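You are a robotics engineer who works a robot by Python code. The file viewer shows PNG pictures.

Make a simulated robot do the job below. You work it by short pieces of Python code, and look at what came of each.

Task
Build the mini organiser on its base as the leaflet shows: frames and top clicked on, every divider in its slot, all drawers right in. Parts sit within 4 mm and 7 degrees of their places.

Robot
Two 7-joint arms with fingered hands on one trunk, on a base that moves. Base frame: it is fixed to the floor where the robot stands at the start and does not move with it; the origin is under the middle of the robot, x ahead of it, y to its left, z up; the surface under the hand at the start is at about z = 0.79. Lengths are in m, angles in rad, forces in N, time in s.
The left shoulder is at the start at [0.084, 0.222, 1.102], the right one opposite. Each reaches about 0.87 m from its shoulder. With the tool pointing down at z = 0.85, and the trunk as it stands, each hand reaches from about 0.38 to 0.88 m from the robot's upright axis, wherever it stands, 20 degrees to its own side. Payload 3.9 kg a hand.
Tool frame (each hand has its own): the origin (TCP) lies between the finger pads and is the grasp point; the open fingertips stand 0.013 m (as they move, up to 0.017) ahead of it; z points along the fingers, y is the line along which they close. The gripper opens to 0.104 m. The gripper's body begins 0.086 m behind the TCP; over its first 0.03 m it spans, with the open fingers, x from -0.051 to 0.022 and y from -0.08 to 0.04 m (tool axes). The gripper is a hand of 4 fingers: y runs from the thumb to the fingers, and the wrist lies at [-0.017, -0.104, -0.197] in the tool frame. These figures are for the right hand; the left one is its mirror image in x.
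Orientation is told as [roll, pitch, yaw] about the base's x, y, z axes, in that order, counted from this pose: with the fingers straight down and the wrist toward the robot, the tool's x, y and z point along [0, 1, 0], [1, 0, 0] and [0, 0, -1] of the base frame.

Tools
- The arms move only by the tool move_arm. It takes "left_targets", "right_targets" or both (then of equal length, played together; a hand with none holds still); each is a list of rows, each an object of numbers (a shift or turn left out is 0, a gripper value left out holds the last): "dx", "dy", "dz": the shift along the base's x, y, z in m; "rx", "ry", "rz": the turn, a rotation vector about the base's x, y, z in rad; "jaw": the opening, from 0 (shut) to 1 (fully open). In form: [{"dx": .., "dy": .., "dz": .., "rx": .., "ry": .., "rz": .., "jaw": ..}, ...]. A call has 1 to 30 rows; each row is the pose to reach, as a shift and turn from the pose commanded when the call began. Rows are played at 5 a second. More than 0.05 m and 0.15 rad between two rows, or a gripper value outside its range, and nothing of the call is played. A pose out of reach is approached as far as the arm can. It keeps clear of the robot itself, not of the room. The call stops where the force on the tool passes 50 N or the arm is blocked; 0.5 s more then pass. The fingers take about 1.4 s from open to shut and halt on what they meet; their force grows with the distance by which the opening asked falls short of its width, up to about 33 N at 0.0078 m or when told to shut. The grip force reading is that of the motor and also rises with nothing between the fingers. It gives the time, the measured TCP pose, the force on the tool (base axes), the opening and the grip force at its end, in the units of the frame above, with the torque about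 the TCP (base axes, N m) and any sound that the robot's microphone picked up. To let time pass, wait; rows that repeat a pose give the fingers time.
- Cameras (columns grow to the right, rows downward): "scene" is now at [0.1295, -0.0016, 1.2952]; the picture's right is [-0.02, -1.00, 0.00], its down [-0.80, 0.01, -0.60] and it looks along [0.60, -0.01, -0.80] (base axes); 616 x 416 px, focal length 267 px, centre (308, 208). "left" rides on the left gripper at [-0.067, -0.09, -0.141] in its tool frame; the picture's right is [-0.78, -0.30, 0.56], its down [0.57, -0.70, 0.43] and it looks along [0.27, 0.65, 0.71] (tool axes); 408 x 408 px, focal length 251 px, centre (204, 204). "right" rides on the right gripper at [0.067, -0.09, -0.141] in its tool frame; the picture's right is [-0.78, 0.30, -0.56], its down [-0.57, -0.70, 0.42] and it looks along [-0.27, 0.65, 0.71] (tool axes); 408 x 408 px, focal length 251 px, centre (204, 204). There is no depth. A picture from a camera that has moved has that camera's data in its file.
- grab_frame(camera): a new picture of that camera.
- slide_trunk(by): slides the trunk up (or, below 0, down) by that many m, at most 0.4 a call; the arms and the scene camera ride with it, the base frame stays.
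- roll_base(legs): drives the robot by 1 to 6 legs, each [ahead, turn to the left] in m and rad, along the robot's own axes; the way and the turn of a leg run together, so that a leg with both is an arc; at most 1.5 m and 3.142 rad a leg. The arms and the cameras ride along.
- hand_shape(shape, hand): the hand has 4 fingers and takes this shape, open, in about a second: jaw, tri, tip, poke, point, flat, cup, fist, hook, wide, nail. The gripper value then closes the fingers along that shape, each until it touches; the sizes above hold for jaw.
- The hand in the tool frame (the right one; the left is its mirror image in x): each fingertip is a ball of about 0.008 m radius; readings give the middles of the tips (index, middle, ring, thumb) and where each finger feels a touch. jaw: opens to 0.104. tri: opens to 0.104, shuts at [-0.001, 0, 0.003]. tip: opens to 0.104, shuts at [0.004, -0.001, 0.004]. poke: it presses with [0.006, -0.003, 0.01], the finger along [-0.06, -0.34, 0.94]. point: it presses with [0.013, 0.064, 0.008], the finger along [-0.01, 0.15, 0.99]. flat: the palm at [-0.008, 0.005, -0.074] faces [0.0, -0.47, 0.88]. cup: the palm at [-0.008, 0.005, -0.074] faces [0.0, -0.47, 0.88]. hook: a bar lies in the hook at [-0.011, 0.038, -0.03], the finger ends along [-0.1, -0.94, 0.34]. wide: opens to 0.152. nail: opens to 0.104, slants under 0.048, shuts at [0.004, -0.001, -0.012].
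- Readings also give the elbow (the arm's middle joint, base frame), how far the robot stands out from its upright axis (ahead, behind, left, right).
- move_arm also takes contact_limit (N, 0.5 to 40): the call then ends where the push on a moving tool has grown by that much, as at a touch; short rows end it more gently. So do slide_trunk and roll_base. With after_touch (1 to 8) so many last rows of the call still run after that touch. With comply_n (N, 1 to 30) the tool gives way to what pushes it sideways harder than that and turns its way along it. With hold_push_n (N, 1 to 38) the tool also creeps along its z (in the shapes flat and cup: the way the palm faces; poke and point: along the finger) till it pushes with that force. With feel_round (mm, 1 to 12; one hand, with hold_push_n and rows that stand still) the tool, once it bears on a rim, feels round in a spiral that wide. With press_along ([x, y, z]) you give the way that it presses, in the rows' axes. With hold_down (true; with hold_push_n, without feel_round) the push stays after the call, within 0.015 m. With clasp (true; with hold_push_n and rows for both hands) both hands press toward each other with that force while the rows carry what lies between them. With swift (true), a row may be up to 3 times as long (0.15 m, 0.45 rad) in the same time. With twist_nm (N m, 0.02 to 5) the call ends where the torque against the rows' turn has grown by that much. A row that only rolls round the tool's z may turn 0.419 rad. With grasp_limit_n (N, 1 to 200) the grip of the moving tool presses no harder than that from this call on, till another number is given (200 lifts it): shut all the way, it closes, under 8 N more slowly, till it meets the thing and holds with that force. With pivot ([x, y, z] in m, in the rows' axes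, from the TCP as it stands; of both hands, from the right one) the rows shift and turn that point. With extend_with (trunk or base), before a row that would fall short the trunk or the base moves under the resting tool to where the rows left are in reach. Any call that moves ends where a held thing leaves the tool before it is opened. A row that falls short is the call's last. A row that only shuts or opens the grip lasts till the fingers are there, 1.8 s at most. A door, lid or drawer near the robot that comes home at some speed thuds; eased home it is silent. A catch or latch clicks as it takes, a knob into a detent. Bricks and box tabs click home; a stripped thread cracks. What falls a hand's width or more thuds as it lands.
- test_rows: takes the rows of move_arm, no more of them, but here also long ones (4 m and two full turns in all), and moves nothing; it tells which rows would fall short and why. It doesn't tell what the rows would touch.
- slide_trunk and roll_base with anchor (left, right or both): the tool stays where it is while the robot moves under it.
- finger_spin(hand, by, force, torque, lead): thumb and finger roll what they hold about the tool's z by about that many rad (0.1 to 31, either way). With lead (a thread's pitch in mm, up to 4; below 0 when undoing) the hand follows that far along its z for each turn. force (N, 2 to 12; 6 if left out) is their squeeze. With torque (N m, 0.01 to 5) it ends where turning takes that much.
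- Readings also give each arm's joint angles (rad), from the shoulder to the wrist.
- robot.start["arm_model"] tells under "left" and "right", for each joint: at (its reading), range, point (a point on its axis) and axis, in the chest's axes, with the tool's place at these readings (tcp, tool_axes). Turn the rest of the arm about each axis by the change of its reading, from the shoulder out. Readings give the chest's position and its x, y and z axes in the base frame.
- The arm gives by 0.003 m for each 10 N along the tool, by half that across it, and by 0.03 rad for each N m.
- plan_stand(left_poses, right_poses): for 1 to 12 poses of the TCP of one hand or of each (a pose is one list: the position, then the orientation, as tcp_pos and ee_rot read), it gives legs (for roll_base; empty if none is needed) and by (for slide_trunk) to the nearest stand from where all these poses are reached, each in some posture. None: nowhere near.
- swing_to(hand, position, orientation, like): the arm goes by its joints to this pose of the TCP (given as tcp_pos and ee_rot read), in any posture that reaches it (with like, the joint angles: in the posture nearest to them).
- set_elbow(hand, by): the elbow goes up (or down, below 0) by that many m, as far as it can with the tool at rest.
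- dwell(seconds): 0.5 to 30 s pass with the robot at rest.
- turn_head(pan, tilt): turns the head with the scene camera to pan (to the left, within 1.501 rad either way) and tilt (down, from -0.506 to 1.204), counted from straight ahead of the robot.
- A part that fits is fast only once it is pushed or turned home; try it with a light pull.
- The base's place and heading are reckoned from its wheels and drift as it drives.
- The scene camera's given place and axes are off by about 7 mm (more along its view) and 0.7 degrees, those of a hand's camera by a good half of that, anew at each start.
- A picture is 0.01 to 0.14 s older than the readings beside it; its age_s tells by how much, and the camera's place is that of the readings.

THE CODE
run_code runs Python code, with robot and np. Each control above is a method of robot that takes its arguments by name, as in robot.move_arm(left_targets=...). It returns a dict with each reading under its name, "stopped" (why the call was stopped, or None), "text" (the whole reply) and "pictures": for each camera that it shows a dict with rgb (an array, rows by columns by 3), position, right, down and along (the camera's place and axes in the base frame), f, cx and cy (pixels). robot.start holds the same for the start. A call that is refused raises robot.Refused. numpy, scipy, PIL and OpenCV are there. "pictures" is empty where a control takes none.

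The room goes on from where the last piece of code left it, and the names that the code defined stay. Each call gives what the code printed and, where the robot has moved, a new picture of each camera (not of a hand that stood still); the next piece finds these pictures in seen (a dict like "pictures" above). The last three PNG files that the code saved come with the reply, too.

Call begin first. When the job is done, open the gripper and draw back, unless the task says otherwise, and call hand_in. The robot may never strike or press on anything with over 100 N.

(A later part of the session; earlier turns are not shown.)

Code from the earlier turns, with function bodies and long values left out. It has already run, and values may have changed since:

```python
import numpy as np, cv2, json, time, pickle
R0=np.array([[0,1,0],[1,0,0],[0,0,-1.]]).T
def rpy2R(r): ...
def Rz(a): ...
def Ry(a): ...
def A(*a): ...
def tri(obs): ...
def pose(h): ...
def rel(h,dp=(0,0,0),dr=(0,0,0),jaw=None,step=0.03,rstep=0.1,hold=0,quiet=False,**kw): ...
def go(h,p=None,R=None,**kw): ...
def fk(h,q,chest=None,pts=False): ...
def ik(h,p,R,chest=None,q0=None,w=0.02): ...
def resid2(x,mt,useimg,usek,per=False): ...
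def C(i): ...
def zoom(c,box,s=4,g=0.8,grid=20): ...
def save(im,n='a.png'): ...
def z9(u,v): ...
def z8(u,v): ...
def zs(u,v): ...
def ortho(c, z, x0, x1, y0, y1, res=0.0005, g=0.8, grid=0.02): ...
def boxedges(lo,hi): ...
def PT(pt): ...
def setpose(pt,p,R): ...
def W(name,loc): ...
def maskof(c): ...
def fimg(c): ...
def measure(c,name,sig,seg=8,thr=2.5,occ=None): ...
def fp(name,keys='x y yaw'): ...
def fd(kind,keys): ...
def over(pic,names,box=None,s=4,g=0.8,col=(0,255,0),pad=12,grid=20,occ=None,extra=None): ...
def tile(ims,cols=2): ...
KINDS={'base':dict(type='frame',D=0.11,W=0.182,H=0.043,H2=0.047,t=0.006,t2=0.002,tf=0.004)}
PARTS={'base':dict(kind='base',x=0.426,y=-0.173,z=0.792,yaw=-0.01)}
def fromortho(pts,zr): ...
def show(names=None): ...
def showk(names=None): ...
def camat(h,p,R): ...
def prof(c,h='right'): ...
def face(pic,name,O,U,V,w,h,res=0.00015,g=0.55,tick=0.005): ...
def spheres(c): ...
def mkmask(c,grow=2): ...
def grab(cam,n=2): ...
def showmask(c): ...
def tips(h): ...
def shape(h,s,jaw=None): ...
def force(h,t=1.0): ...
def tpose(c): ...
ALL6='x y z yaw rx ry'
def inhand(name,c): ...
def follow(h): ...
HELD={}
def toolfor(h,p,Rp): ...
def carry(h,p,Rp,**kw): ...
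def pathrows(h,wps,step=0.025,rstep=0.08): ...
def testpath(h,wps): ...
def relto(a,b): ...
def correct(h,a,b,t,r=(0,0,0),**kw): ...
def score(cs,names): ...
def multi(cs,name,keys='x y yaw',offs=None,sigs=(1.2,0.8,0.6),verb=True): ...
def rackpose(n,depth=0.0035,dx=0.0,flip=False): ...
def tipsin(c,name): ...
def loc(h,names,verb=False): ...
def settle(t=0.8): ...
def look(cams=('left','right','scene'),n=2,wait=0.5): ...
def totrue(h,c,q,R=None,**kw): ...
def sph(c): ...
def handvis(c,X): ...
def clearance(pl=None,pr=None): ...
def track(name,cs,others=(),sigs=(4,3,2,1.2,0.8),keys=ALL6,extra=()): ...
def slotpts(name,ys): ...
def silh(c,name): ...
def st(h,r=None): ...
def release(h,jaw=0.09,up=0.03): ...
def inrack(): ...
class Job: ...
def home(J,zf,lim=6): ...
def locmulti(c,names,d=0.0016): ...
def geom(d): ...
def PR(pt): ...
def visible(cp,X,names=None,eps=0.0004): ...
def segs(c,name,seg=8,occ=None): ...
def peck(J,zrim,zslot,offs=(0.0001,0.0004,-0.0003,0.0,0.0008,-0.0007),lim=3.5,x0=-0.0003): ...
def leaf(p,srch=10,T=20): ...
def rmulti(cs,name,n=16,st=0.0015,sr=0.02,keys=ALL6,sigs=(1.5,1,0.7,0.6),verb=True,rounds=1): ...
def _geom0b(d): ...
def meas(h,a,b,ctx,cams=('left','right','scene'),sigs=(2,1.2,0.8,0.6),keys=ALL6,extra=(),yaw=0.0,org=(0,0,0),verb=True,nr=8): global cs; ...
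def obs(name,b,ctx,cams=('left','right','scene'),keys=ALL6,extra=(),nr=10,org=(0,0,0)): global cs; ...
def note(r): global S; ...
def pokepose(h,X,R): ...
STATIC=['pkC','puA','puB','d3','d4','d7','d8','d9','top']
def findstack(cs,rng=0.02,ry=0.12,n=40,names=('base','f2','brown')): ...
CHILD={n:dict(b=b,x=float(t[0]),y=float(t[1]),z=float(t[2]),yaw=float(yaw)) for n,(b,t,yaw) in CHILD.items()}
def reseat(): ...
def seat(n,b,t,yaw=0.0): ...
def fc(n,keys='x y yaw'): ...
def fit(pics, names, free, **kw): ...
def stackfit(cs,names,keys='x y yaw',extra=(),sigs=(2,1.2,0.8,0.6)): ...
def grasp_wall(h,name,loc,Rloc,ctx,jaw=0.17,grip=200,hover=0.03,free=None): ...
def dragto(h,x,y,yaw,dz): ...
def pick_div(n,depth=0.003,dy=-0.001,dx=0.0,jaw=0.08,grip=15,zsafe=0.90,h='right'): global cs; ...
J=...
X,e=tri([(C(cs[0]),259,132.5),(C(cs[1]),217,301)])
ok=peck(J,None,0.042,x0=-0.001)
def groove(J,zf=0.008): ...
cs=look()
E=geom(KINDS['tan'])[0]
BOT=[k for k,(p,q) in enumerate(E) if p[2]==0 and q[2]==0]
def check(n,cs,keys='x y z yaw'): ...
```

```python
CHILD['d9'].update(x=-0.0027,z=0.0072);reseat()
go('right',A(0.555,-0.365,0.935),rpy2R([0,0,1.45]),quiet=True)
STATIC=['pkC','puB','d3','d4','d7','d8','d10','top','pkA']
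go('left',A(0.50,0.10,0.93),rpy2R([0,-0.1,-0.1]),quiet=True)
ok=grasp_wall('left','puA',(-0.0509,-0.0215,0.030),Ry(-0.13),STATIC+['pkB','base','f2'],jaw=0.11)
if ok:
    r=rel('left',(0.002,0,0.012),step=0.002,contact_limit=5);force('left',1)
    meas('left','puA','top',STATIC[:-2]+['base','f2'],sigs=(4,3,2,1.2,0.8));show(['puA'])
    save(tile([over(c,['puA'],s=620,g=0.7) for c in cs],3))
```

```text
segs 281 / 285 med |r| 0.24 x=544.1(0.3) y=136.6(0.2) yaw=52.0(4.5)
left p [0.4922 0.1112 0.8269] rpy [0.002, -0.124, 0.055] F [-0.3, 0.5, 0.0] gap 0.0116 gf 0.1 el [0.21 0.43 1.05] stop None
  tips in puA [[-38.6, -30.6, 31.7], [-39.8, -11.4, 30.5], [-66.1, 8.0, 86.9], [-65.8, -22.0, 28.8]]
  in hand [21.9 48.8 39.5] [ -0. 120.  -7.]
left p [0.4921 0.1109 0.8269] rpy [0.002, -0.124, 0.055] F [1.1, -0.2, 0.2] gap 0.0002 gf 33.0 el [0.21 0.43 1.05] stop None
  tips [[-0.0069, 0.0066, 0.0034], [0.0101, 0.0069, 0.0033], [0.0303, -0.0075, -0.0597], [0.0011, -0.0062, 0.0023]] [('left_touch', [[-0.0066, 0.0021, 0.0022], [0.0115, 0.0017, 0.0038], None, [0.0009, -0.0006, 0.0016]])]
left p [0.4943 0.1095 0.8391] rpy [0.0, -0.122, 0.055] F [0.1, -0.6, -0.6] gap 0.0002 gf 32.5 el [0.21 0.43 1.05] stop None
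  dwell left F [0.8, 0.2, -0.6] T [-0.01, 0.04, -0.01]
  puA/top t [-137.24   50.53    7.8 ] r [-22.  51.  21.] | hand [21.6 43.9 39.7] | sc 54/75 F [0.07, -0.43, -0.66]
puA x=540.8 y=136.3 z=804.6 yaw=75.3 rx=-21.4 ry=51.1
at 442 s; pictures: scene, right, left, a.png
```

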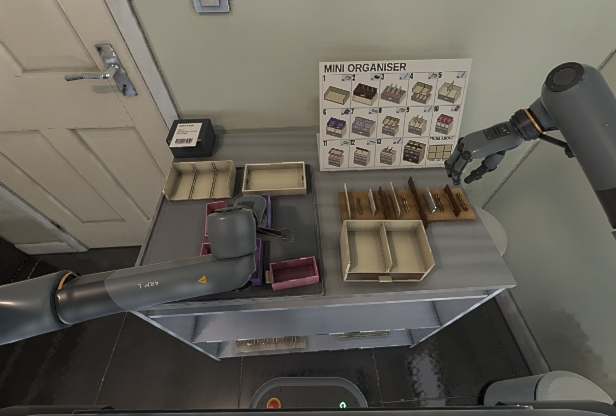

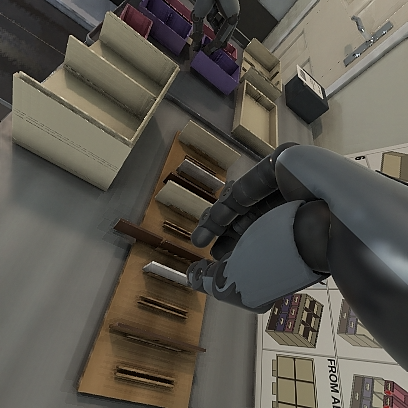

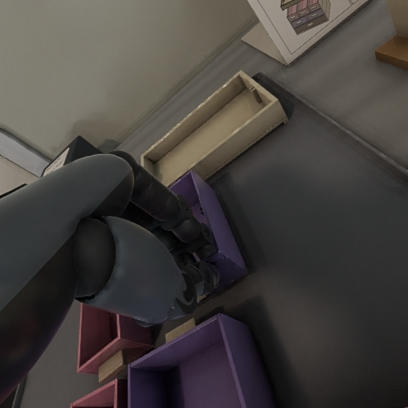

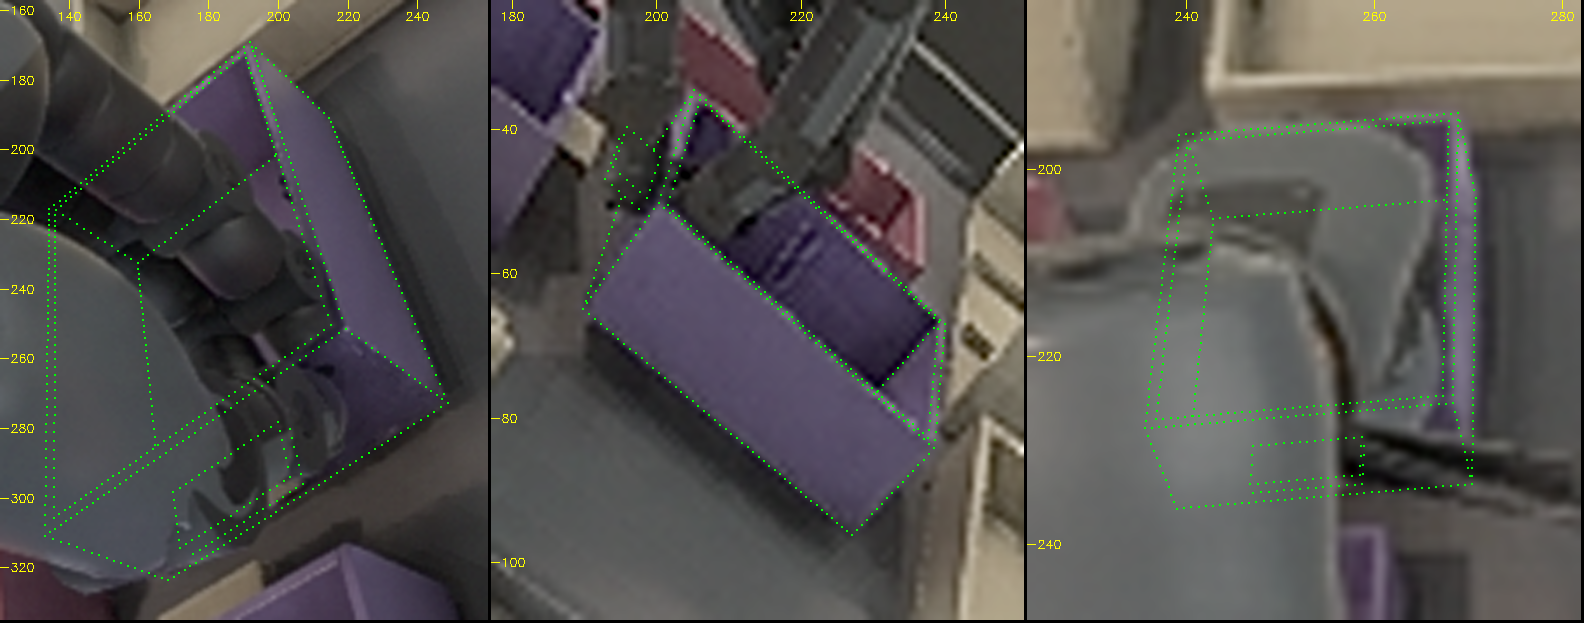

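```python
r=rel('left',(0.002,0,0.035),step=0.004,contact_limit=4);r=rel('left',(0,0,0.075),step=0.015,quiet=True);follow('left')
ctx=['base','brown','d9']+STATIC
J=Job('left','puA','f2',(-0.002,-0.0446,0),0.0,ctx,fp('base'))
Rf=PR(PARTS['f2'])
wps=[toolfor('left',A(0.52,-0.05,0.92),Rz(-0.2)),toolfor('left',A(0.46,-0.2,0.92),Rz(-0.1)),toolfor('left',W('f2',J.org+A(0,0,0.07)),Rf),toolfor('left',W('f2',J.org+A(0,0,0.008)),Rf)]
if testpath('left',wps):
    go('right',A(0.56,-0.375,0.965),rpy2R([0,0,1.4]),quiet=True)
    print(clearance(wps[2]))
    carry('left',A(0.52,-0.05,0.92),Rz(-0.2));carry('left',A(0.46,-0.2,0.92),Rz(-0.1));J.carry((-0.004,0,0.072))
    J.m(sigs=(4,3,2,1.2,0.8));J.to((-0.004,0.0008,0.058));J.m();J.show(both=True,n=3,size=620,g=0.7,pad=10)
```

```text
left p [0.496  0.1096 0.8746] rpy [0.0, -0.122, 0.055] F [-0.3, 0.4, -0.8] gap 0.0002 gf 32.7 el [0.22 0.44 1.06] stop None
9 every row is in reach
0.013059733019143177
left p [ 0.4676 -0.0614  0.9536] rpy [0.02, -0.173, -0.217] F [-0.6, 0.1, -0.8] gap 0.0002 gf 33.3 el [0.31 0.32 1.06] stop None
left p [ 0.4075 -0.2171  0.9496] rpy [0.022, -0.171, -0.126] F [0.7, 0.6, -0.9] gap 0.0002 gf 32.8 el [0.32 0.15 1.05] stop None
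left p [ 0.3659 -0.2423  0.9412] rpy [0.022, -0.175, -0.023] F [0.1, -0.5, -0.2] gap 0.0002 gf 33.2 el [0.32 0.11 1.08] stop None
  puA/f2 t [-5.61 -0.51 73.22] r [-11.   9.  35.] | hand [22.7 42.9 40.6] | sc 118/162 F [-0.05, -0.47, -0.8]
  puA/f2 t [-3.83  2.13 56.92] r [ 7.  5. -8.] | hand [22.6 43.  40.9] | sc 102/144 F [0.37, 0.11, -0.3]
at 454 s; pictures: scene, right, left, a.png
```

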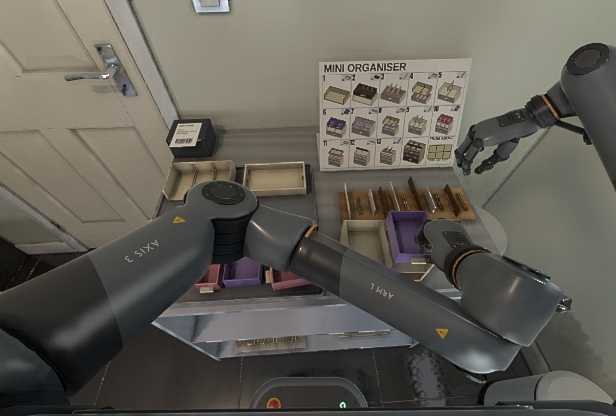

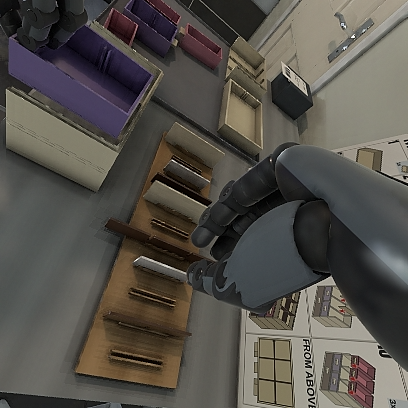

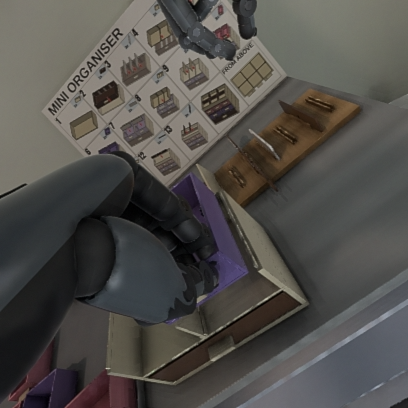

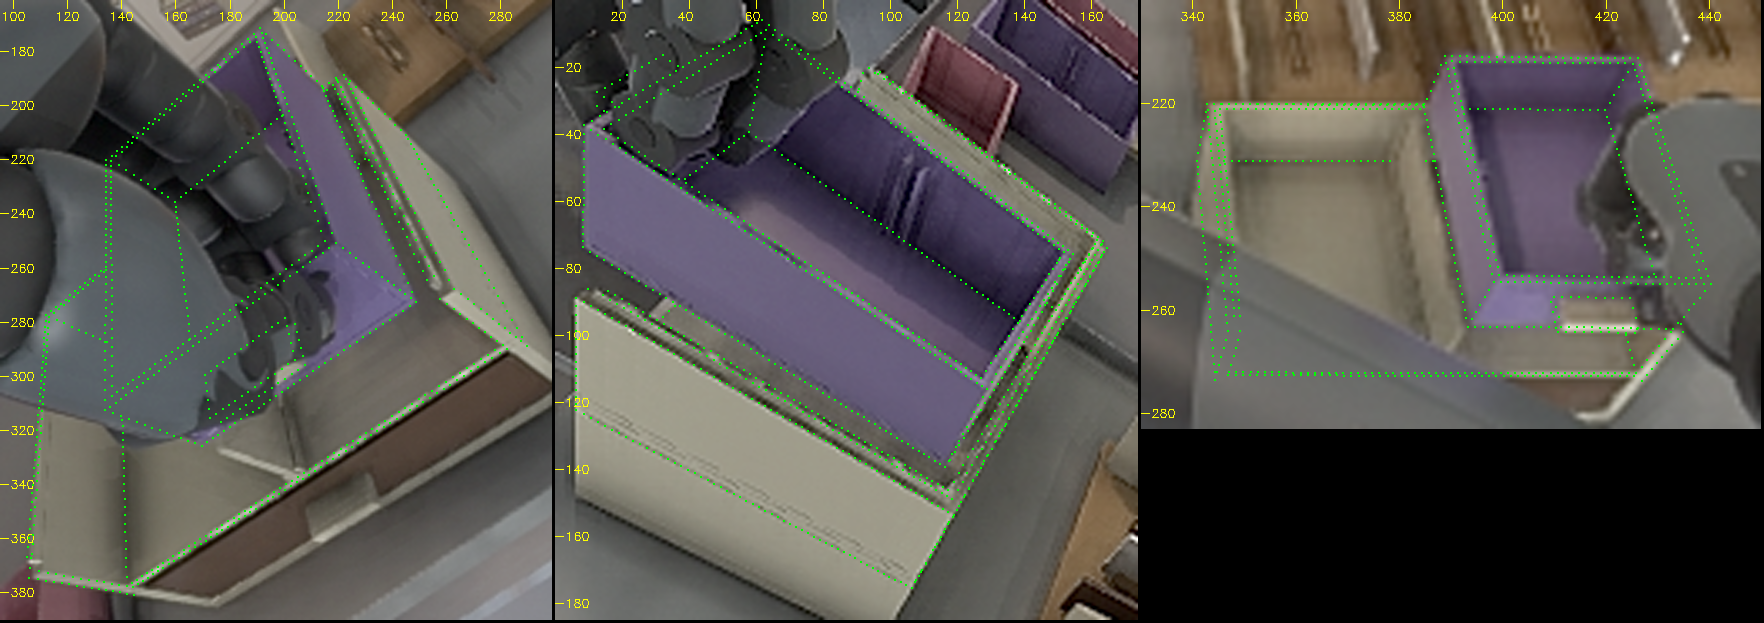

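```python
def drawer_in(J,yent,zf=0.0075):
    for k in range(3):
        J.to((-0.004,yent,0.054));t,r=J.m()
        if abs(t[1]-yent)<0.0008 and np.abs(r).max()<0.015: break
    res=J.to((-0.004,yent,0.040),contact_limit=2.5,step=0.002);t,r=J.m()
    if res['stopped'] or np.abs(r).max()>0.035: print('caught at the top');return False
    res=J.to((-0.003,yent/2,0.017),contact_limit=2.5,step=0.003);t,r=J.m()
    if res['stopped'] or np.abs(r).max()>0.035: print('caught halfway');return False
    for k in range(4):
        J.to((-0.002,-yent*0.3*k,0.015));t,r=J.m()
        res=rel(J.h,(0,0,zf-0.0025-t[2]),contact_limit=2.5,step=0.001,quiet=True);t,r=J.m()
        if t[2]<zf+0.0012 and np.abs(r[:2]).max()<0.025: return True
        rel(J.h,(0,0,0.006),quiet=True);J.m()
    return False
ok=drawer_in(J,0.001);print(ok);J.show(both=True,n=3,size=620,g=0.7,pad=10)
```

```text
puA/f2 t [-4.06  0.63 53.94] r [-1. -3. -1.] | hand [22.5 43.  40.9] | sc 108/151 F [-0.12, 0.23, -0.35]
  puA/f2 t [-3.31  0.65 38.74] r [-2.  6. -1.] | hand [22.4 43.  40.7] | sc 79/109 F [0.0, 0.0, -0.46]
  puA/f2 t [-3.17  0.63 16.24] r [-4. -7.  2.] | hand [22.5 43.1 41.2] | sc 70/99 F [0.02, 0.01, -0.17]
  puA/f2 t [-2.41  0.5  14.32] r [ 3. 11.  8.] | hand [22.9 42.8 41.8] | sc 73/100 F [0.19, 0.11, -0.87]
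left p [ 0.3688 -0.2417  0.8762] rpy [0.038, -0.179, -0.054] F [1.1, 0.2, 1.0] gap 0.0002 gf 32.8 el [0.35 0.09 1.15] stop stopped in row 10 (left hand): the force on the tool changed by as much as 
  puA/f2 t [-1.42 -0.55  7.96] r [6. 2. 4.] | hand [22.1 43.1 41. ] | sc 47/62 F [0.06, -0.02, 1.1]
True
at 464 s; pictures: scene, left, a.png
```

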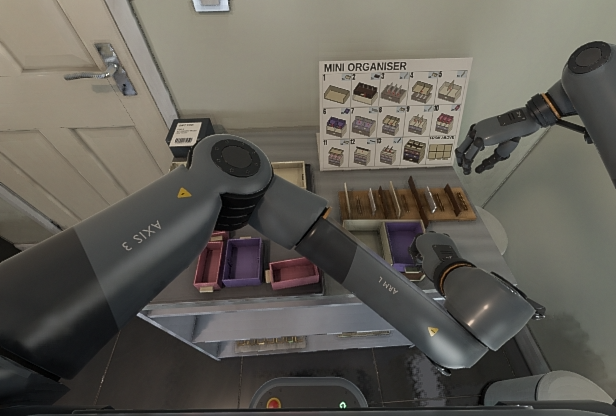

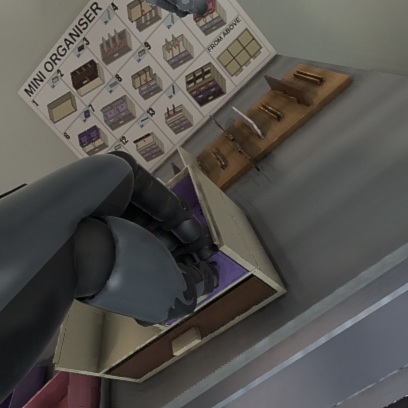

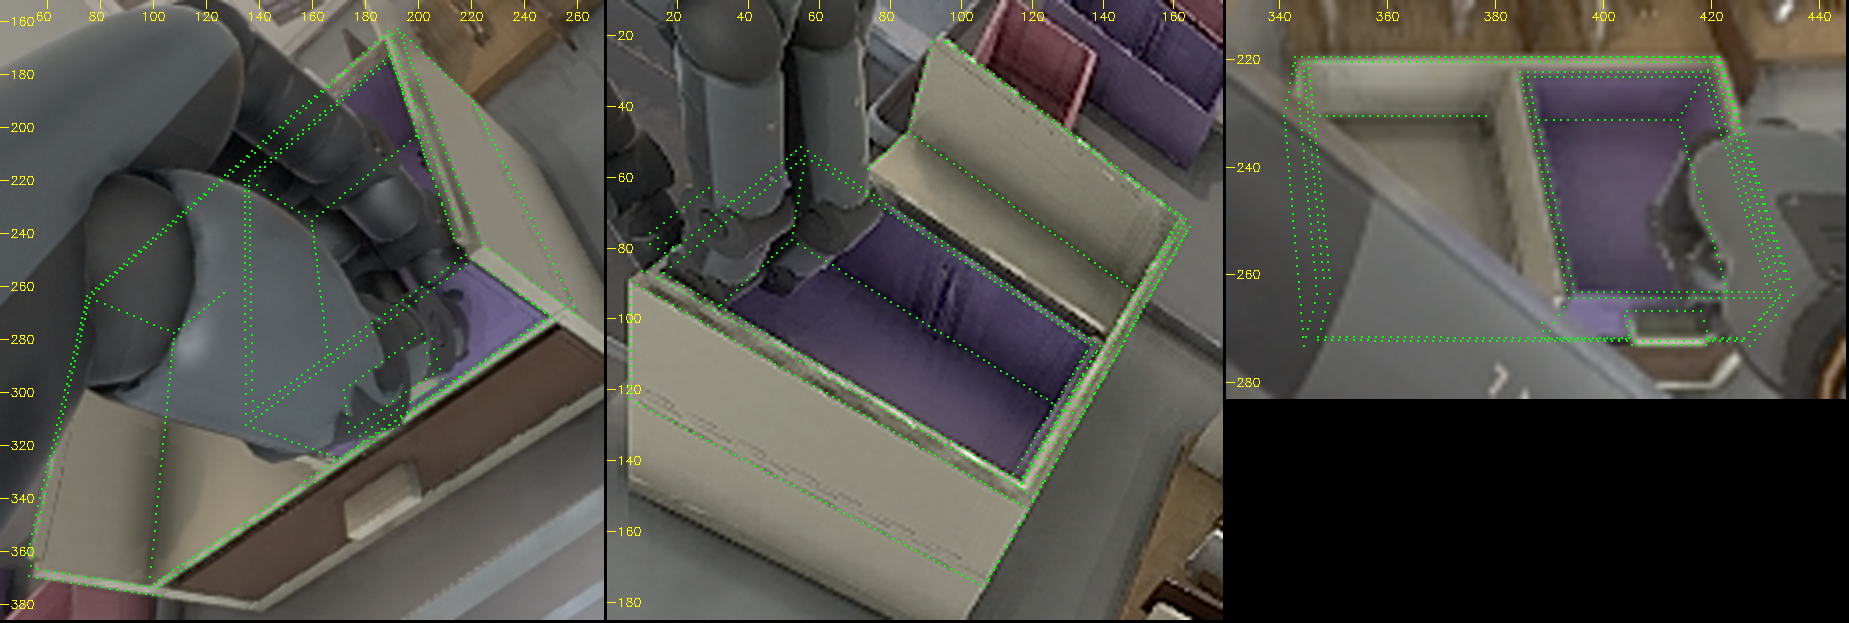

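```python
r=rel('left',PR(PARTS['f2'])@A(0.002,0,0.0003),step=0.001,contact_limit=3)
release('left',0.11,0.04);seat('puA','f2',(-0.002,-0.0448,0.0075))
go('left',A(0.46,-0.10,0.95),rpy2R([0,0,-0.5]),quiet=True)
go('left',A(0.47,-0.02,0.94),rpy2R([0,0,-0.9]),quiet=True)
STATIC=['pkC','d3','d4','d7','d8','d10','top','pkA']
cs=look()
for c in cs[:2]: locmulti(c,STATIC+['f2','base'])
stackfit(cs,['base','f2','brown','puA','d9'],extra=fc('puA','x y z yaw')+fc('brown','x'))
save(tile([over(c,['puA','f2'],s=620,g=0.7) for c in cs],3))
PARTS['puB']['yaw']-=2*np.pi
Rg=PR(PARTS['puB'])@Ry(-0.13)@R0;q=W('puB',(-0.0509,-0.0215,0.0335));print(q)
wps=[(A(0.47,0.10,0.92),rpy2R([0,0,-1.6])),(A(0.46,0.16,0.90),rpy2R([0,0,-2.4])),(q+A(0,0,0.05),Rg),(q,Rg)]
testpath('left',wps);s_=ik('left',q,Rg);print(s_,fk('left',s_[0],pts=True)[2][3])
```

```text
left p [ 0.3702 -0.2417  0.8761] rpy [0.037, -0.177, -0.052] F [-0.1, -0.5, -1.2] gap 0.0002 gf 32.9 el [0.35 0.09 1.16] stop None
left p [ 0.3705 -0.2422  0.9039] rpy [0.04, -0.177, -0.052] F [0.1, -0.3, 1.3] gap 0.0106 gf 0.0 el [0.35 0.1  1.16] stop stopped in row 7 (left hand): the held thing left the tool; the commanded p
segs 1293 / 1222 med |r| 0.23 x=423.7(0.1) y=-176.3(0.1) yaw=-0.7(1.1) x=-2.2(0.1) y=-44.7(0.2) z=7.5(0.2) yaw=10.0(3.6) x=-2.5(0.2)
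[0.4588 0.1714 0.8281]
11 every row is in reach
(array([ 1.3467,  0.7785, -1.8678,  1.1406, -0.8953,  1.621 ,  0.4863]), np.float64(4.071970181087745e-06), np.float64(5.441147203864736e-05), np.float64(0.38612127435729815)) [0.3511 0.341  1.1815]
at 472 s; pictures: scene, left, a.png
```

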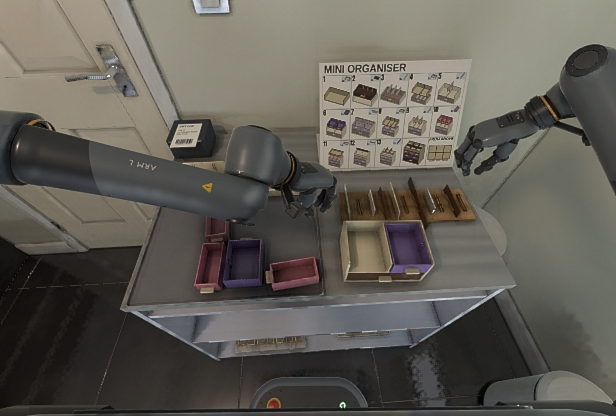

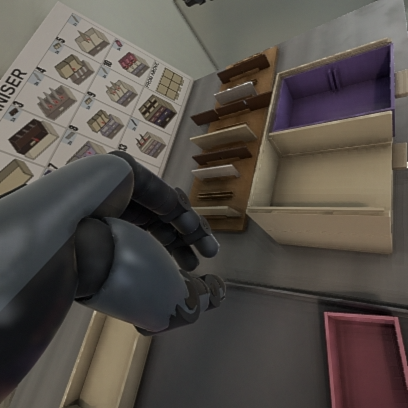

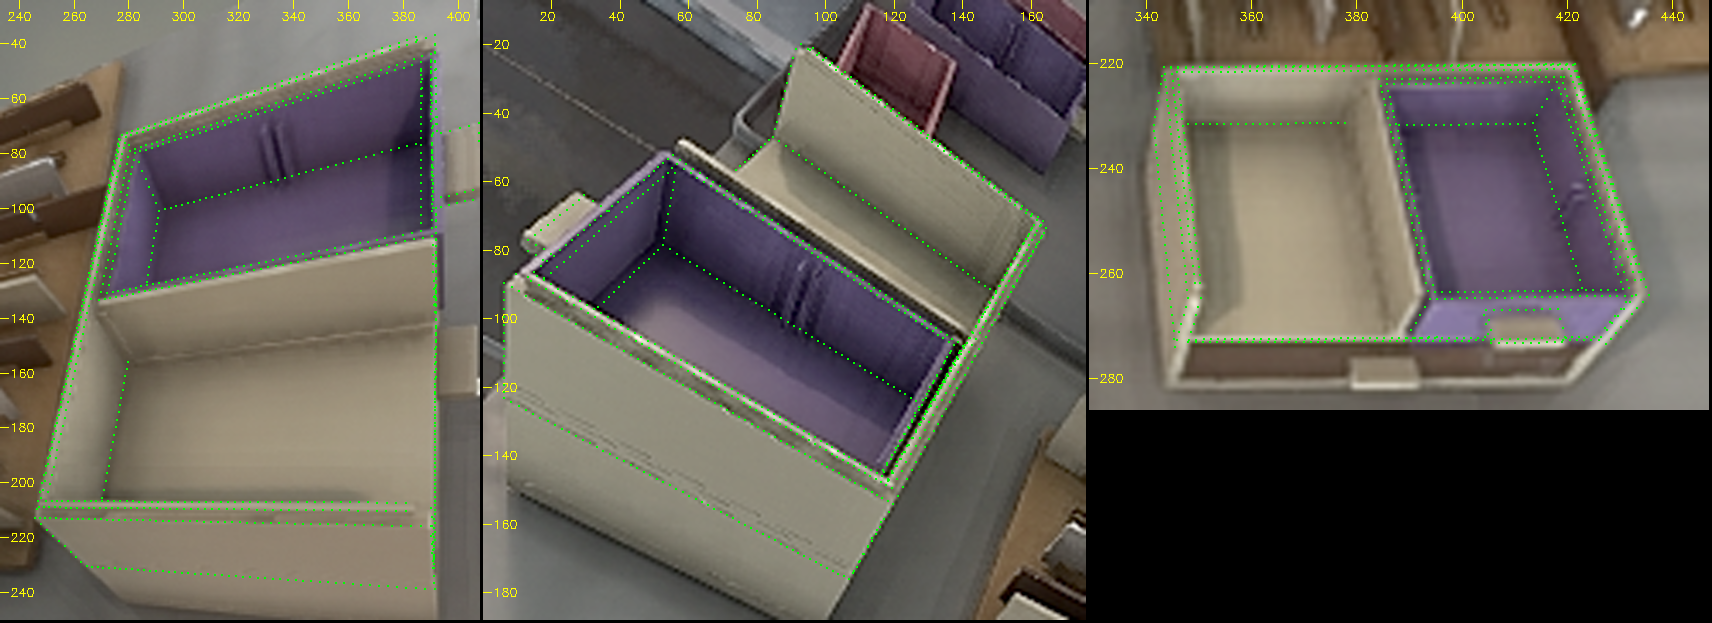

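```python
def refit_child(n,cs,keys='x y yaw',offs=((0,0,0),(2.7,0,0),(-2.7,0,0),(-5,0,0),(0,1.5,0),(0,-1.5,0))):
    d=CHILD.pop(n);multi(cs,n,keys,offs=list(offs));t,r=relto(n,d['b']);d.update(x=float(t[0]),y=float(t[1]),z=float(t[2]),yaw=float(r[2]))
    order=list(CHILD.items());CHILD.clear()
    done=False
    for k,v in order:
        if v['b']==n and not done: CHILD[n]=d;done=True
        CHILD[k]=v
    if not done: CHILD[n]=d
    reseat()
refit_child('puA',cs);refit_child('brown',cs)
go('left',*wps[0],quiet=True);go('left',*wps[1],quiet=True)
ok=grasp_wall('left','puB',(-0.0509,-0.0215,0.030),Ry(-0.13),['pkA','pkB','pkC','top','f3','base','f2'],jaw=0.11)
if ok:
    r=rel('left',(0.0,-0.002,0.012),step=0.002,contact_limit=5);force('left',1)
    meas('left','puB','pkC',['pkA','pkB','top','base','f2'],sigs=(4,3,2,1.2,0.8));show(['puB'])
    save(tile([over(c,['puB','pkB'],s=620,g=0.7) for c in cs],3))
```

```text
multi puA [(127, (0.0, 0.0, 0.0)), (110, (2.7, -0.0, 0.0)), (110, (2.7, -0.0, 0.0)), (108, (-2.7, 0.0, 0.0)), (88, (5.0, -0.0, 0.0)), (85, (2.8, 2.3, 0.0))]
  puA in f2: t [ -4.94 -44.73   7.53] r [ 0.   0.  11.1]
  multi brown [(37, (0.0, 0.0, 0.0)), (23, (3.1, 4.2, 0.0)), (23, (3.1, 4.3, 0.0)), (23, (3.1, 4.1, 0.0)), (16, (0.6, 6.2, 0.0)), (12, (4.6, 2.6, 0.0))]
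  brown in base: t [-5.46 -3.6   7.  ] r [ 0.   0.  14.2]
segs 289 / 294 med |r| 0.14 x=409.1(0.3) y=146.6(0.2) yaw=-3081.1(3.6)
left p [0.4606 0.1723 0.8275] rpy [-0.003, -0.132, -3.085] F [-0.2, 0.0, 0.4] gap 0.0107 gf 0.0 el [0.35 0.35 1.18] stop None
  tips in puB [[-36.3, -30.9, 30.6], [-37.5, -12.0, 31.3], [-64.7, 7.7, 85.7], [-64.9, -23.9, 28.3]]
  in hand [23.  46.  39.5] [  2. 131.   2.]
left p [0.4613 0.1725 0.827 ] rpy [-0.003, -0.132, -3.085] F [0.2, 0.5, -0.5] gap 0.0 gf 33.2 el [0.35 0.35 1.18] stop None
  tips [[-0.0068, 0.0059, 0.0036], [0.0106, 0.007, 0.0028], [0.0294, -0.0064, -0.0575], [0.0002, -0.0057, 0.0018]] [('left_touch', [[-0.0069, 0.0019, 0.0027], [0.0117, 0.0007, 0.0029], None, [0.001, -0.0007, 0.003]])]
left p [0.4598 0.169  0.84  ] rpy [-0.003, -0.13, -3.085] F [1.7, 0.5, -0.8] gap 0.0 gf 33.2 el [0.35 0.35 1.19] stop None
  dwell left F [-0.5, 0.5, -0.3] T [0.01, -0.03, -0.01]
  puB/pkC t [-108.48   49.58   12.03] r [   29.    35. -1661.] | hand [22.7 43.9 38.9] | sc 73/101 F [0.21, -0.32, -0.81]
puB x=411.0 y=144.0 z=806.6 yaw=-3060.3 rx=-5.4 ry=39.7
at 487 s; pictures: scene, left, a.png
```

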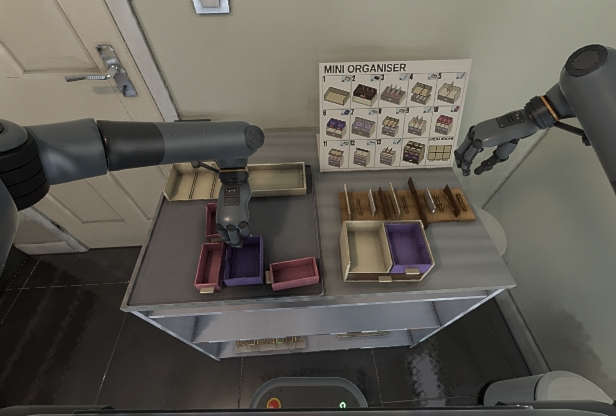

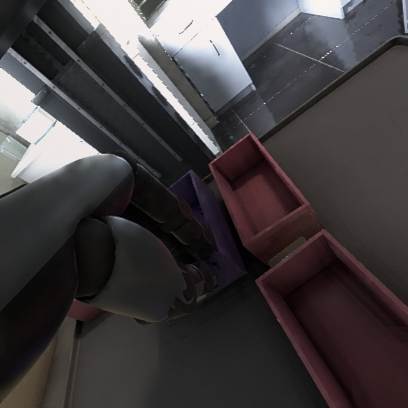

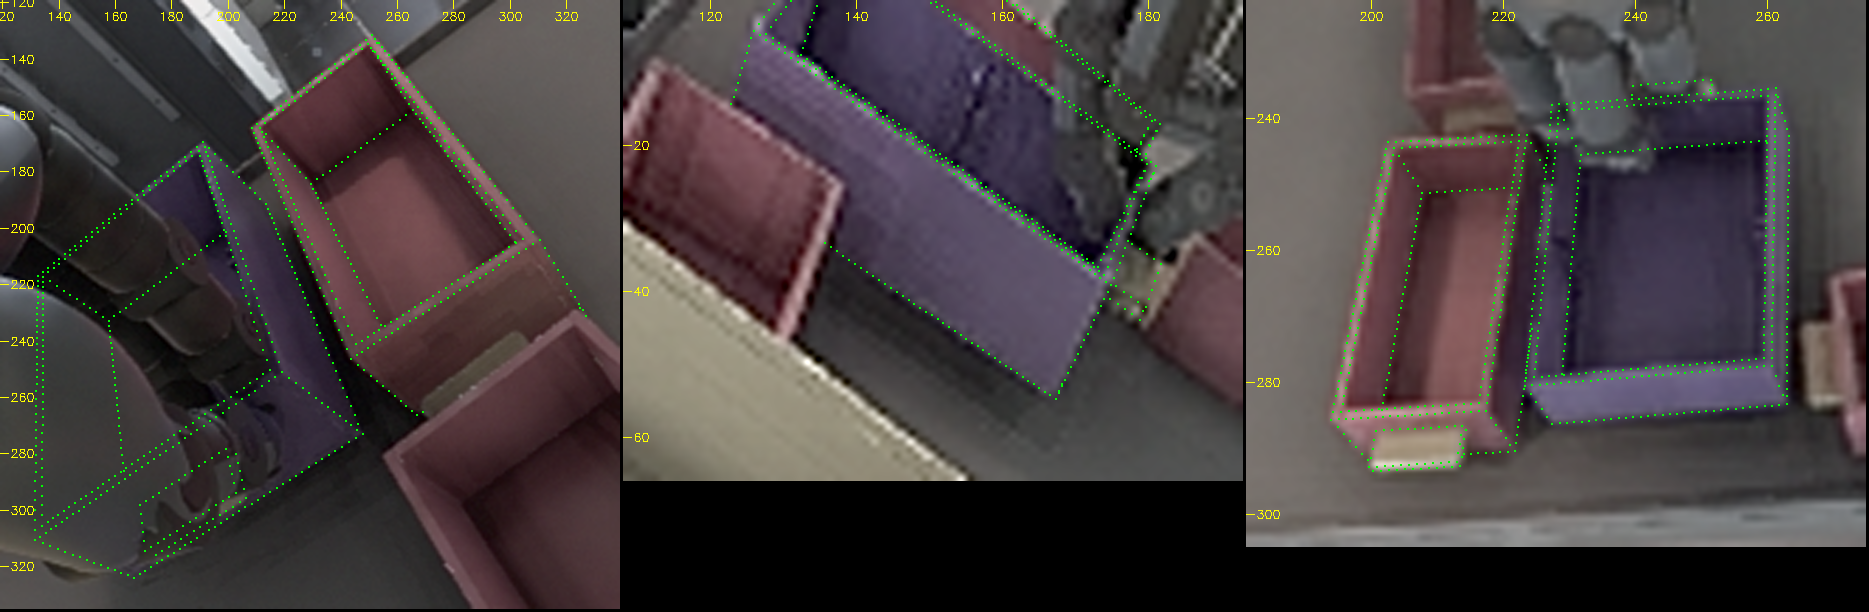

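```python
CHILD['brown'].update(x=-0.003,y=0.0,yaw=0.0);reseat()
r=rel('left',(0,-0.003,0.035),step=0.004,contact_limit=4);r=rel('left',(0,0,0.075),step=0.015,quiet=True);follow('left')
ctx=['base','puA','d9']+STATIC
J=Job('left','puB','f2',(-0.002,0.0446,0),0.0,ctx,fp('base'))
Rf=PR(PARTS['f2'])
way=[(A(0.46,0.12,0.92),Rz(-2.3)),(A(0.50,0.05,0.92),Rz(-1.5)),(A(0.52,-0.03,0.92),Rz(-0.7)),(A(0.47,-0.12,0.92),Rz(-0.2))]
wps=[toolfor('left',*w) for w in way]+[toolfor('left',W('f2',J.org+A(0,0,0.07)),Rf),toolfor('left',W('f2',J.org+A(0,0,0.008)),Rf)]
if testpath('left',wps):
    for w in way:
        r=carry('left',*w)
        if r['stopped']: break
    else:
        go('right',A(0.56,-0.32,0.965),rpy2R([0,0,1.4]),quiet=True)
        J.carry((-0.004,0,0.072));J.m(sigs=(4,3,2,1.2,0.8));J.to((-0.004,-0.001,0.060));J.m()
        ok=drawer_in(J,-0.001);print(ok);J.show(both=True,n=3,size=620,g=0.7,pad=10)
```

```text
left p [0.4601 0.1679 0.8742] rpy [-0.003, -0.132, -3.085] F [-0.8, 0.2, 0.0] gap 0.0 gf 32.8 el [0.35 0.35 1.21] stop None
18 every row is in reach
left p [0.4778 0.1734 0.9507] rpy [0.001, -0.169, -2.323] F [-0.3, -0.3, -0.1] gap 0.0 gf 33.2 el [0.3  0.43 1.25] stop None
left p [0.4759 0.0989 0.951 ] rpy [0.004, -0.17, -1.521] F [0.8, 0.1, 0.4] gap 0.0 gf 33.3 el [0.25 0.45 1.28] stop None
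left p [ 0.4683 -0.0141  0.9504] rpy [0.008, -0.17, -0.723] F [-0.5, -0.9, -1.5] gap 0.0 gf 33.3 el [0.22 0.38 1.  ] stop None
left p [ 0.4154 -0.1318  0.9504] rpy [0.003, -0.168, -0.232] F [0.0, 0.0, 0.0] gap 0.0 gf 32.8 el [0.25 0.22 0.97] stop None
left p [ 0.3672 -0.1542  0.939 ] rpy [0.01, -0.172, -0.016] F [0.2, 0.8, -0.8] gap 0.0 gf 32.9 el [0.23 0.17 0.96] stop None
  puB/f2 t [-5.83  0.29 69.76] r [-16.  24.  32.] | hand [23.2 42.5 41.5] | sc 111/150 F [-0.13, 0.13, -0.32]
  puB/f2 t [-4.33 -0.93 59.93] r [-2. -0. -1.] | hand [23.3 42.7 41.7] | sc 118/152 F [0.27, -0.42, -0.22]
  puB/f2 t [-4.13 -0.31 54.14] r [-1. -0. -0.] | hand [23.4 42.7 41.8] | sc 109/151 F [0.23, 0.13, -1.03]
  puB/f2 t [-3.17 -1.34 42.24] r [ -5. -39.   3.] | hand [23.4 43.8 40.2] | sc 91/127 F [-0.31, 0.02, 0.09]
caught at the top
False
at 511 s; pictures: scene, right, left, a.png
```

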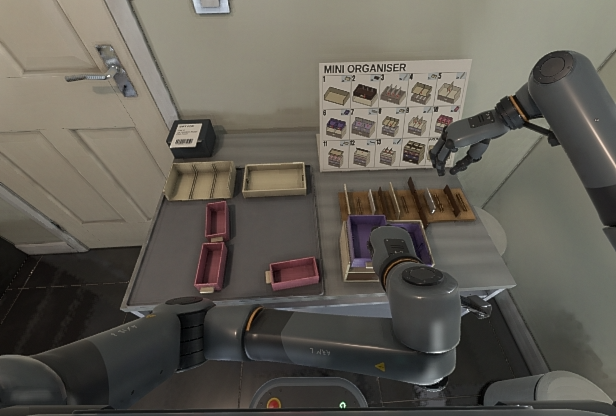

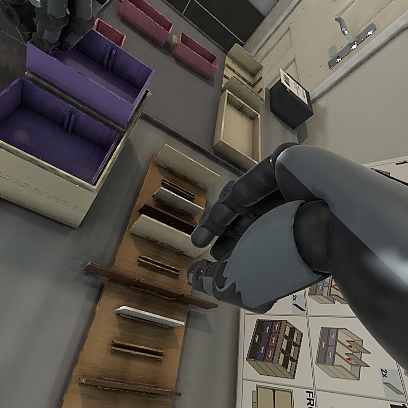

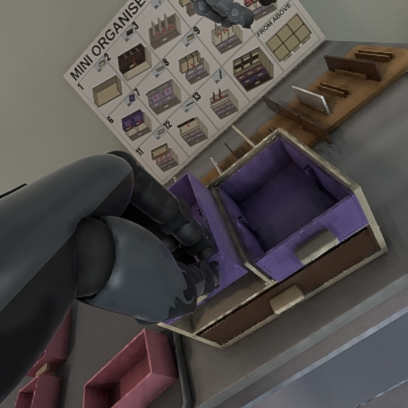

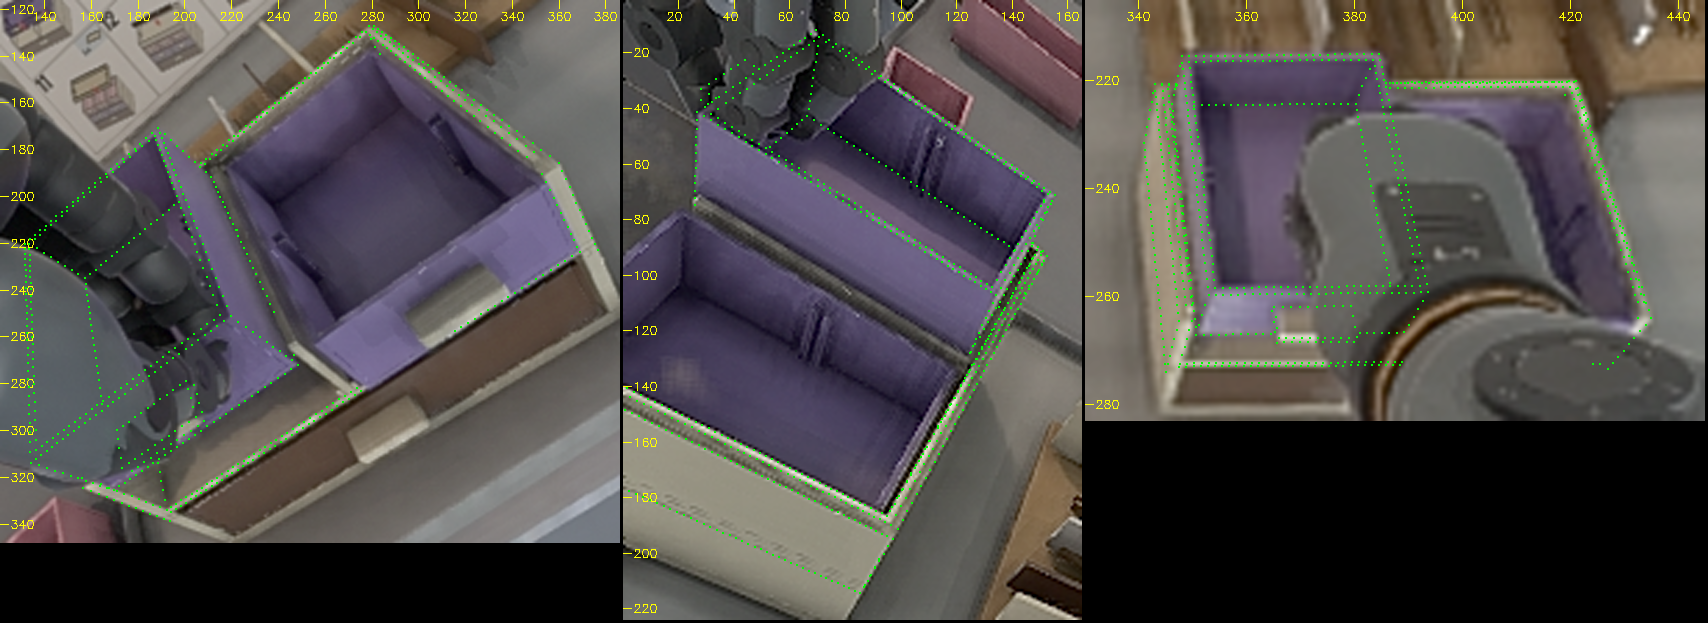

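```python
rel('left',(0,0,0.004),quiet=True);J.m()
def drawer_in2(J,yent,yfin,zf=0.0075,xo=-0.008,skip=False):
    if not skip:
        for k in range(3):
            J.to((xo,yent,0.054));t,r=J.m()
            if abs(t[1]-yent)<0.0008 and np.abs(r).max()<0.015: break
    res=J.to((xo,yent,0.040),contact_limit=2.5,step=0.002);t,r=J.m()
    if res['stopped'] or np.abs(r).max()>0.035: print('caught at the top');return False
    res=J.to((xo,(yent+yfin)/2,0.017),contact_limit=2.5,step=0.003);t,r=J.m()
    if res['stopped'] or np.abs(r).max()>0.035: print('caught halfway');return False
    for k,o in enumerate((0,0.0005,-0.0005,0.001)):
        J.to((xo,yfin+o,0.015));t,r=J.m()
        res=rel(J.h,(0,0,zf-0.0025-t[2]),contact_limit=2.5,step=0.001,quiet=True);t,r=J.m()
        if t[2]<zf+0.0012 and np.abs(r[:2]).max()<0.025: break
        rel(J.h,(0,0,0.006),quiet=True);J.m()
    else: return False
    res=rel(J.h,PR(PARTS[J.b])@A(-t[0]+0.0005,0,0.0005),step=0.001,contact_limit=3);t,r=J.m()
    return abs(t[0])<0.0015
J.to((-0.008,-0.0005,0.046));J.m()
ok=drawer_in2(J,-0.0005,0.0003,skip=True);print(ok);J.show(both=True,n=3,size=620,g=0.7,pad=10)
```

```text
puB/f2 t [-3.7  -0.14 44.33] r [  9. -11.   2.] | hand [23.6 42.5 41.2] | sc 108/142 F [0.15, 0.08, -0.54]
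  puB/f2 t [-8.12 -0.65 46.  ] r [-2.  2.  2.] | hand [23.6 42.5 41.6] | sc 111/148 F [0.02, 0.51, -0.58]
  puB/f2 t [-8.26 -0.89 39.58] r [-0. -1.  1.] | hand [23.6 42.6 41.4] | sc 99/137 F [0.07, 0.4, -0.87]
  puB/f2 t [-7.02 -0.39 17.46] r [-2.  2. -2.] | hand [23.6 42.6 41.3] | sc 78/111 F [0.15, 0.05, -0.76]
  puB/f2 t [-8.95 -0.15 15.39] r [ 8. -1. -1.] | hand [23.9 42.6 41.1] | sc 80/109 F [-0.19, -0.19, -0.41]
left p [ 0.362  -0.1507  0.8763] rpy [0.023, -0.185, -0.061] F [-0.6, -0.3, 0.9] gap 0.0 gf 33.0 el [0.22 0.2  0.95] stop stopped in row 11 (left hand): the force on the tool changed by as much as 
  puB/f2 t [-8.07  1.12  7.88] r [19. -7. -7.] | hand [24.5 43.1 40.9] | sc 75/110 F [-0.28, 0.16, 1.0]
left p [ 0.3705 -0.153   0.8757] rpy [0.023, -0.183, -0.06] F [-0.7, 0.7, -0.4] gap 0.0 gf 32.5 el [0.22 0.2  0.95] stop None
  puB/f2 t [-0.11  0.56  7.99] r [47. -7. -1.] | hand [24.4 43.6 41. ] | sc 57/93 F [-0.37, 0.21, -0.27]
True
at 524 s; pictures: scene, left, a.png
```

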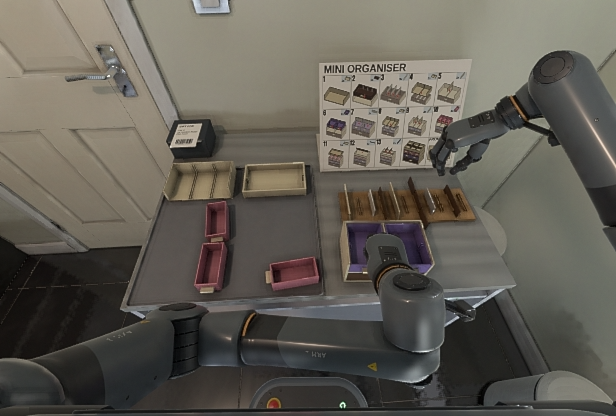

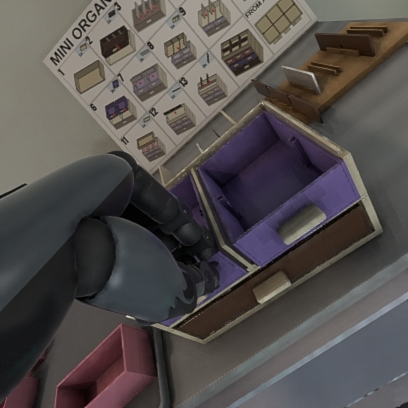

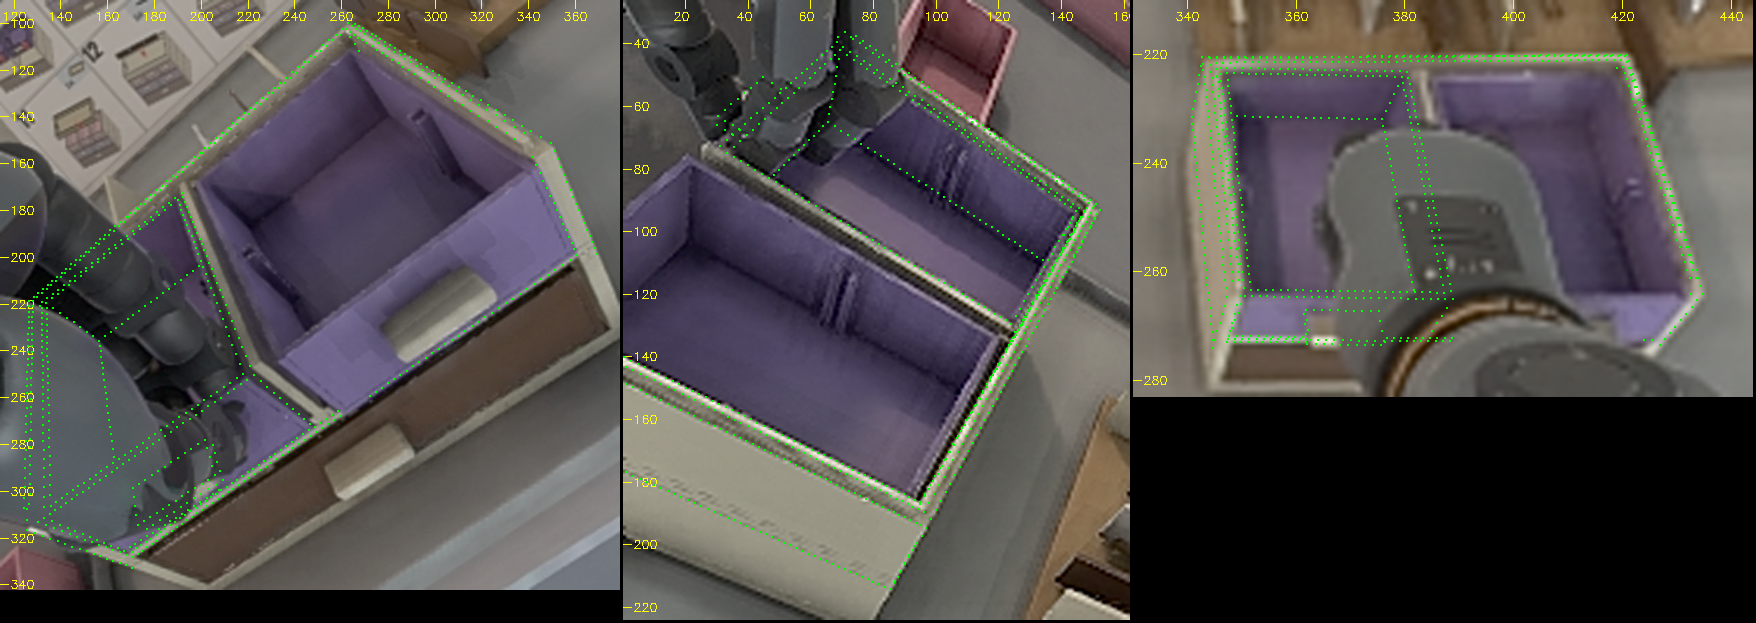

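```python
def release(h,jaw=0.09,up=0.03):
    rel(h,jaw=jaw,hold=2,quiet=True);HELD.pop(h,None)
    z=pose(h)[1][:,2];d=-z+A(0,0,1);d=d/d[2]
    rel(h,d*up,step=0.005,quiet=True)
release('left',0.2,0.045);seat('puB','f2',(-0.0022,0.045,0.0075))
go('left',A(0.46,-0.04,0.95),rpy2R([0,0,-0.7]),quiet=True)
cs=look()
for c in cs[:2]: locmulti(c,STATIC+['f2','base'])
stackfit(cs,['base','f2','d9']);refit_child('puB',cs);refit_child('puA',cs)
stackfit(cs,['base','f2','d9','puA','puB'],extra=fc('puA','x y z yaw')+fc('puB','x y z yaw'),sigs=(0.8,0.6))
save(tile([over(c,['puA','puB','brown'],s=620,g=0.7) for c in cs],3))
save(tile([face(cs[0],'puA',(0.03,-0.033,0.045),(-1,0,0),(0,0,-1),0.06,0.05,0.00012),face(cs[0],'puB',(0.03,-0.033,0.045),(-1,0,0),(0,0,-1),0.06,0.05,0.00012),face(cs[1],'puA',(0.03,0.033,0.045),(-1,0,0),(0,0,-1),0.06,0.05,0.00012)],3),'b.png')
```

```text
segs 963 / 848 med |r| 0.24 x=423.8(0.1) y=-176.2(0.1) yaw=-0.3(1.3)
  multi puB [(127, (0.0, 0.0, 0.0)), (127, (0.0, 0.0, 0.0)), (112, (2.6, 0.1, 0.0)), (109, (0.0, 2.7, 0.0)), (99, (-2.2, 0.0, 0.0)), (87, (-4.7, 0.0, 0.0))]
  puB in f2: t [-1.92 43.67  7.5 ] r [ 0.   0.  -3.1]
  multi puA [(103, (0.0, 0.0, 0.0)), (102, (0.0, -0.1, 0.0)), (101, (-0.0, 0.1, 0.0)), (101, (2.7, 0.0, 0.0)), (91, (-2.9, -0.0, 0.0)), (89, (-2.8, 0.0, 0.0))]
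  puA in f2: t [ -4.73 -44.62   7.53] r [ 0.   0.  12.4]
segs 1365 / 1259 med |r| 0.23 x=423.8(0.1) y=-176.2(0.1) yaw=-0.4(1.2) x=-4.8(0.2) y=-44.5(0.1) z=7.4(0.2) yaw=12.2(3.5) x=-1.9(0.1) y=43.5(0.1) z=7.0(0.2) yaw=-4.7(2.9)
at 531 s; pictures: scene, left, a.png, b.png
```

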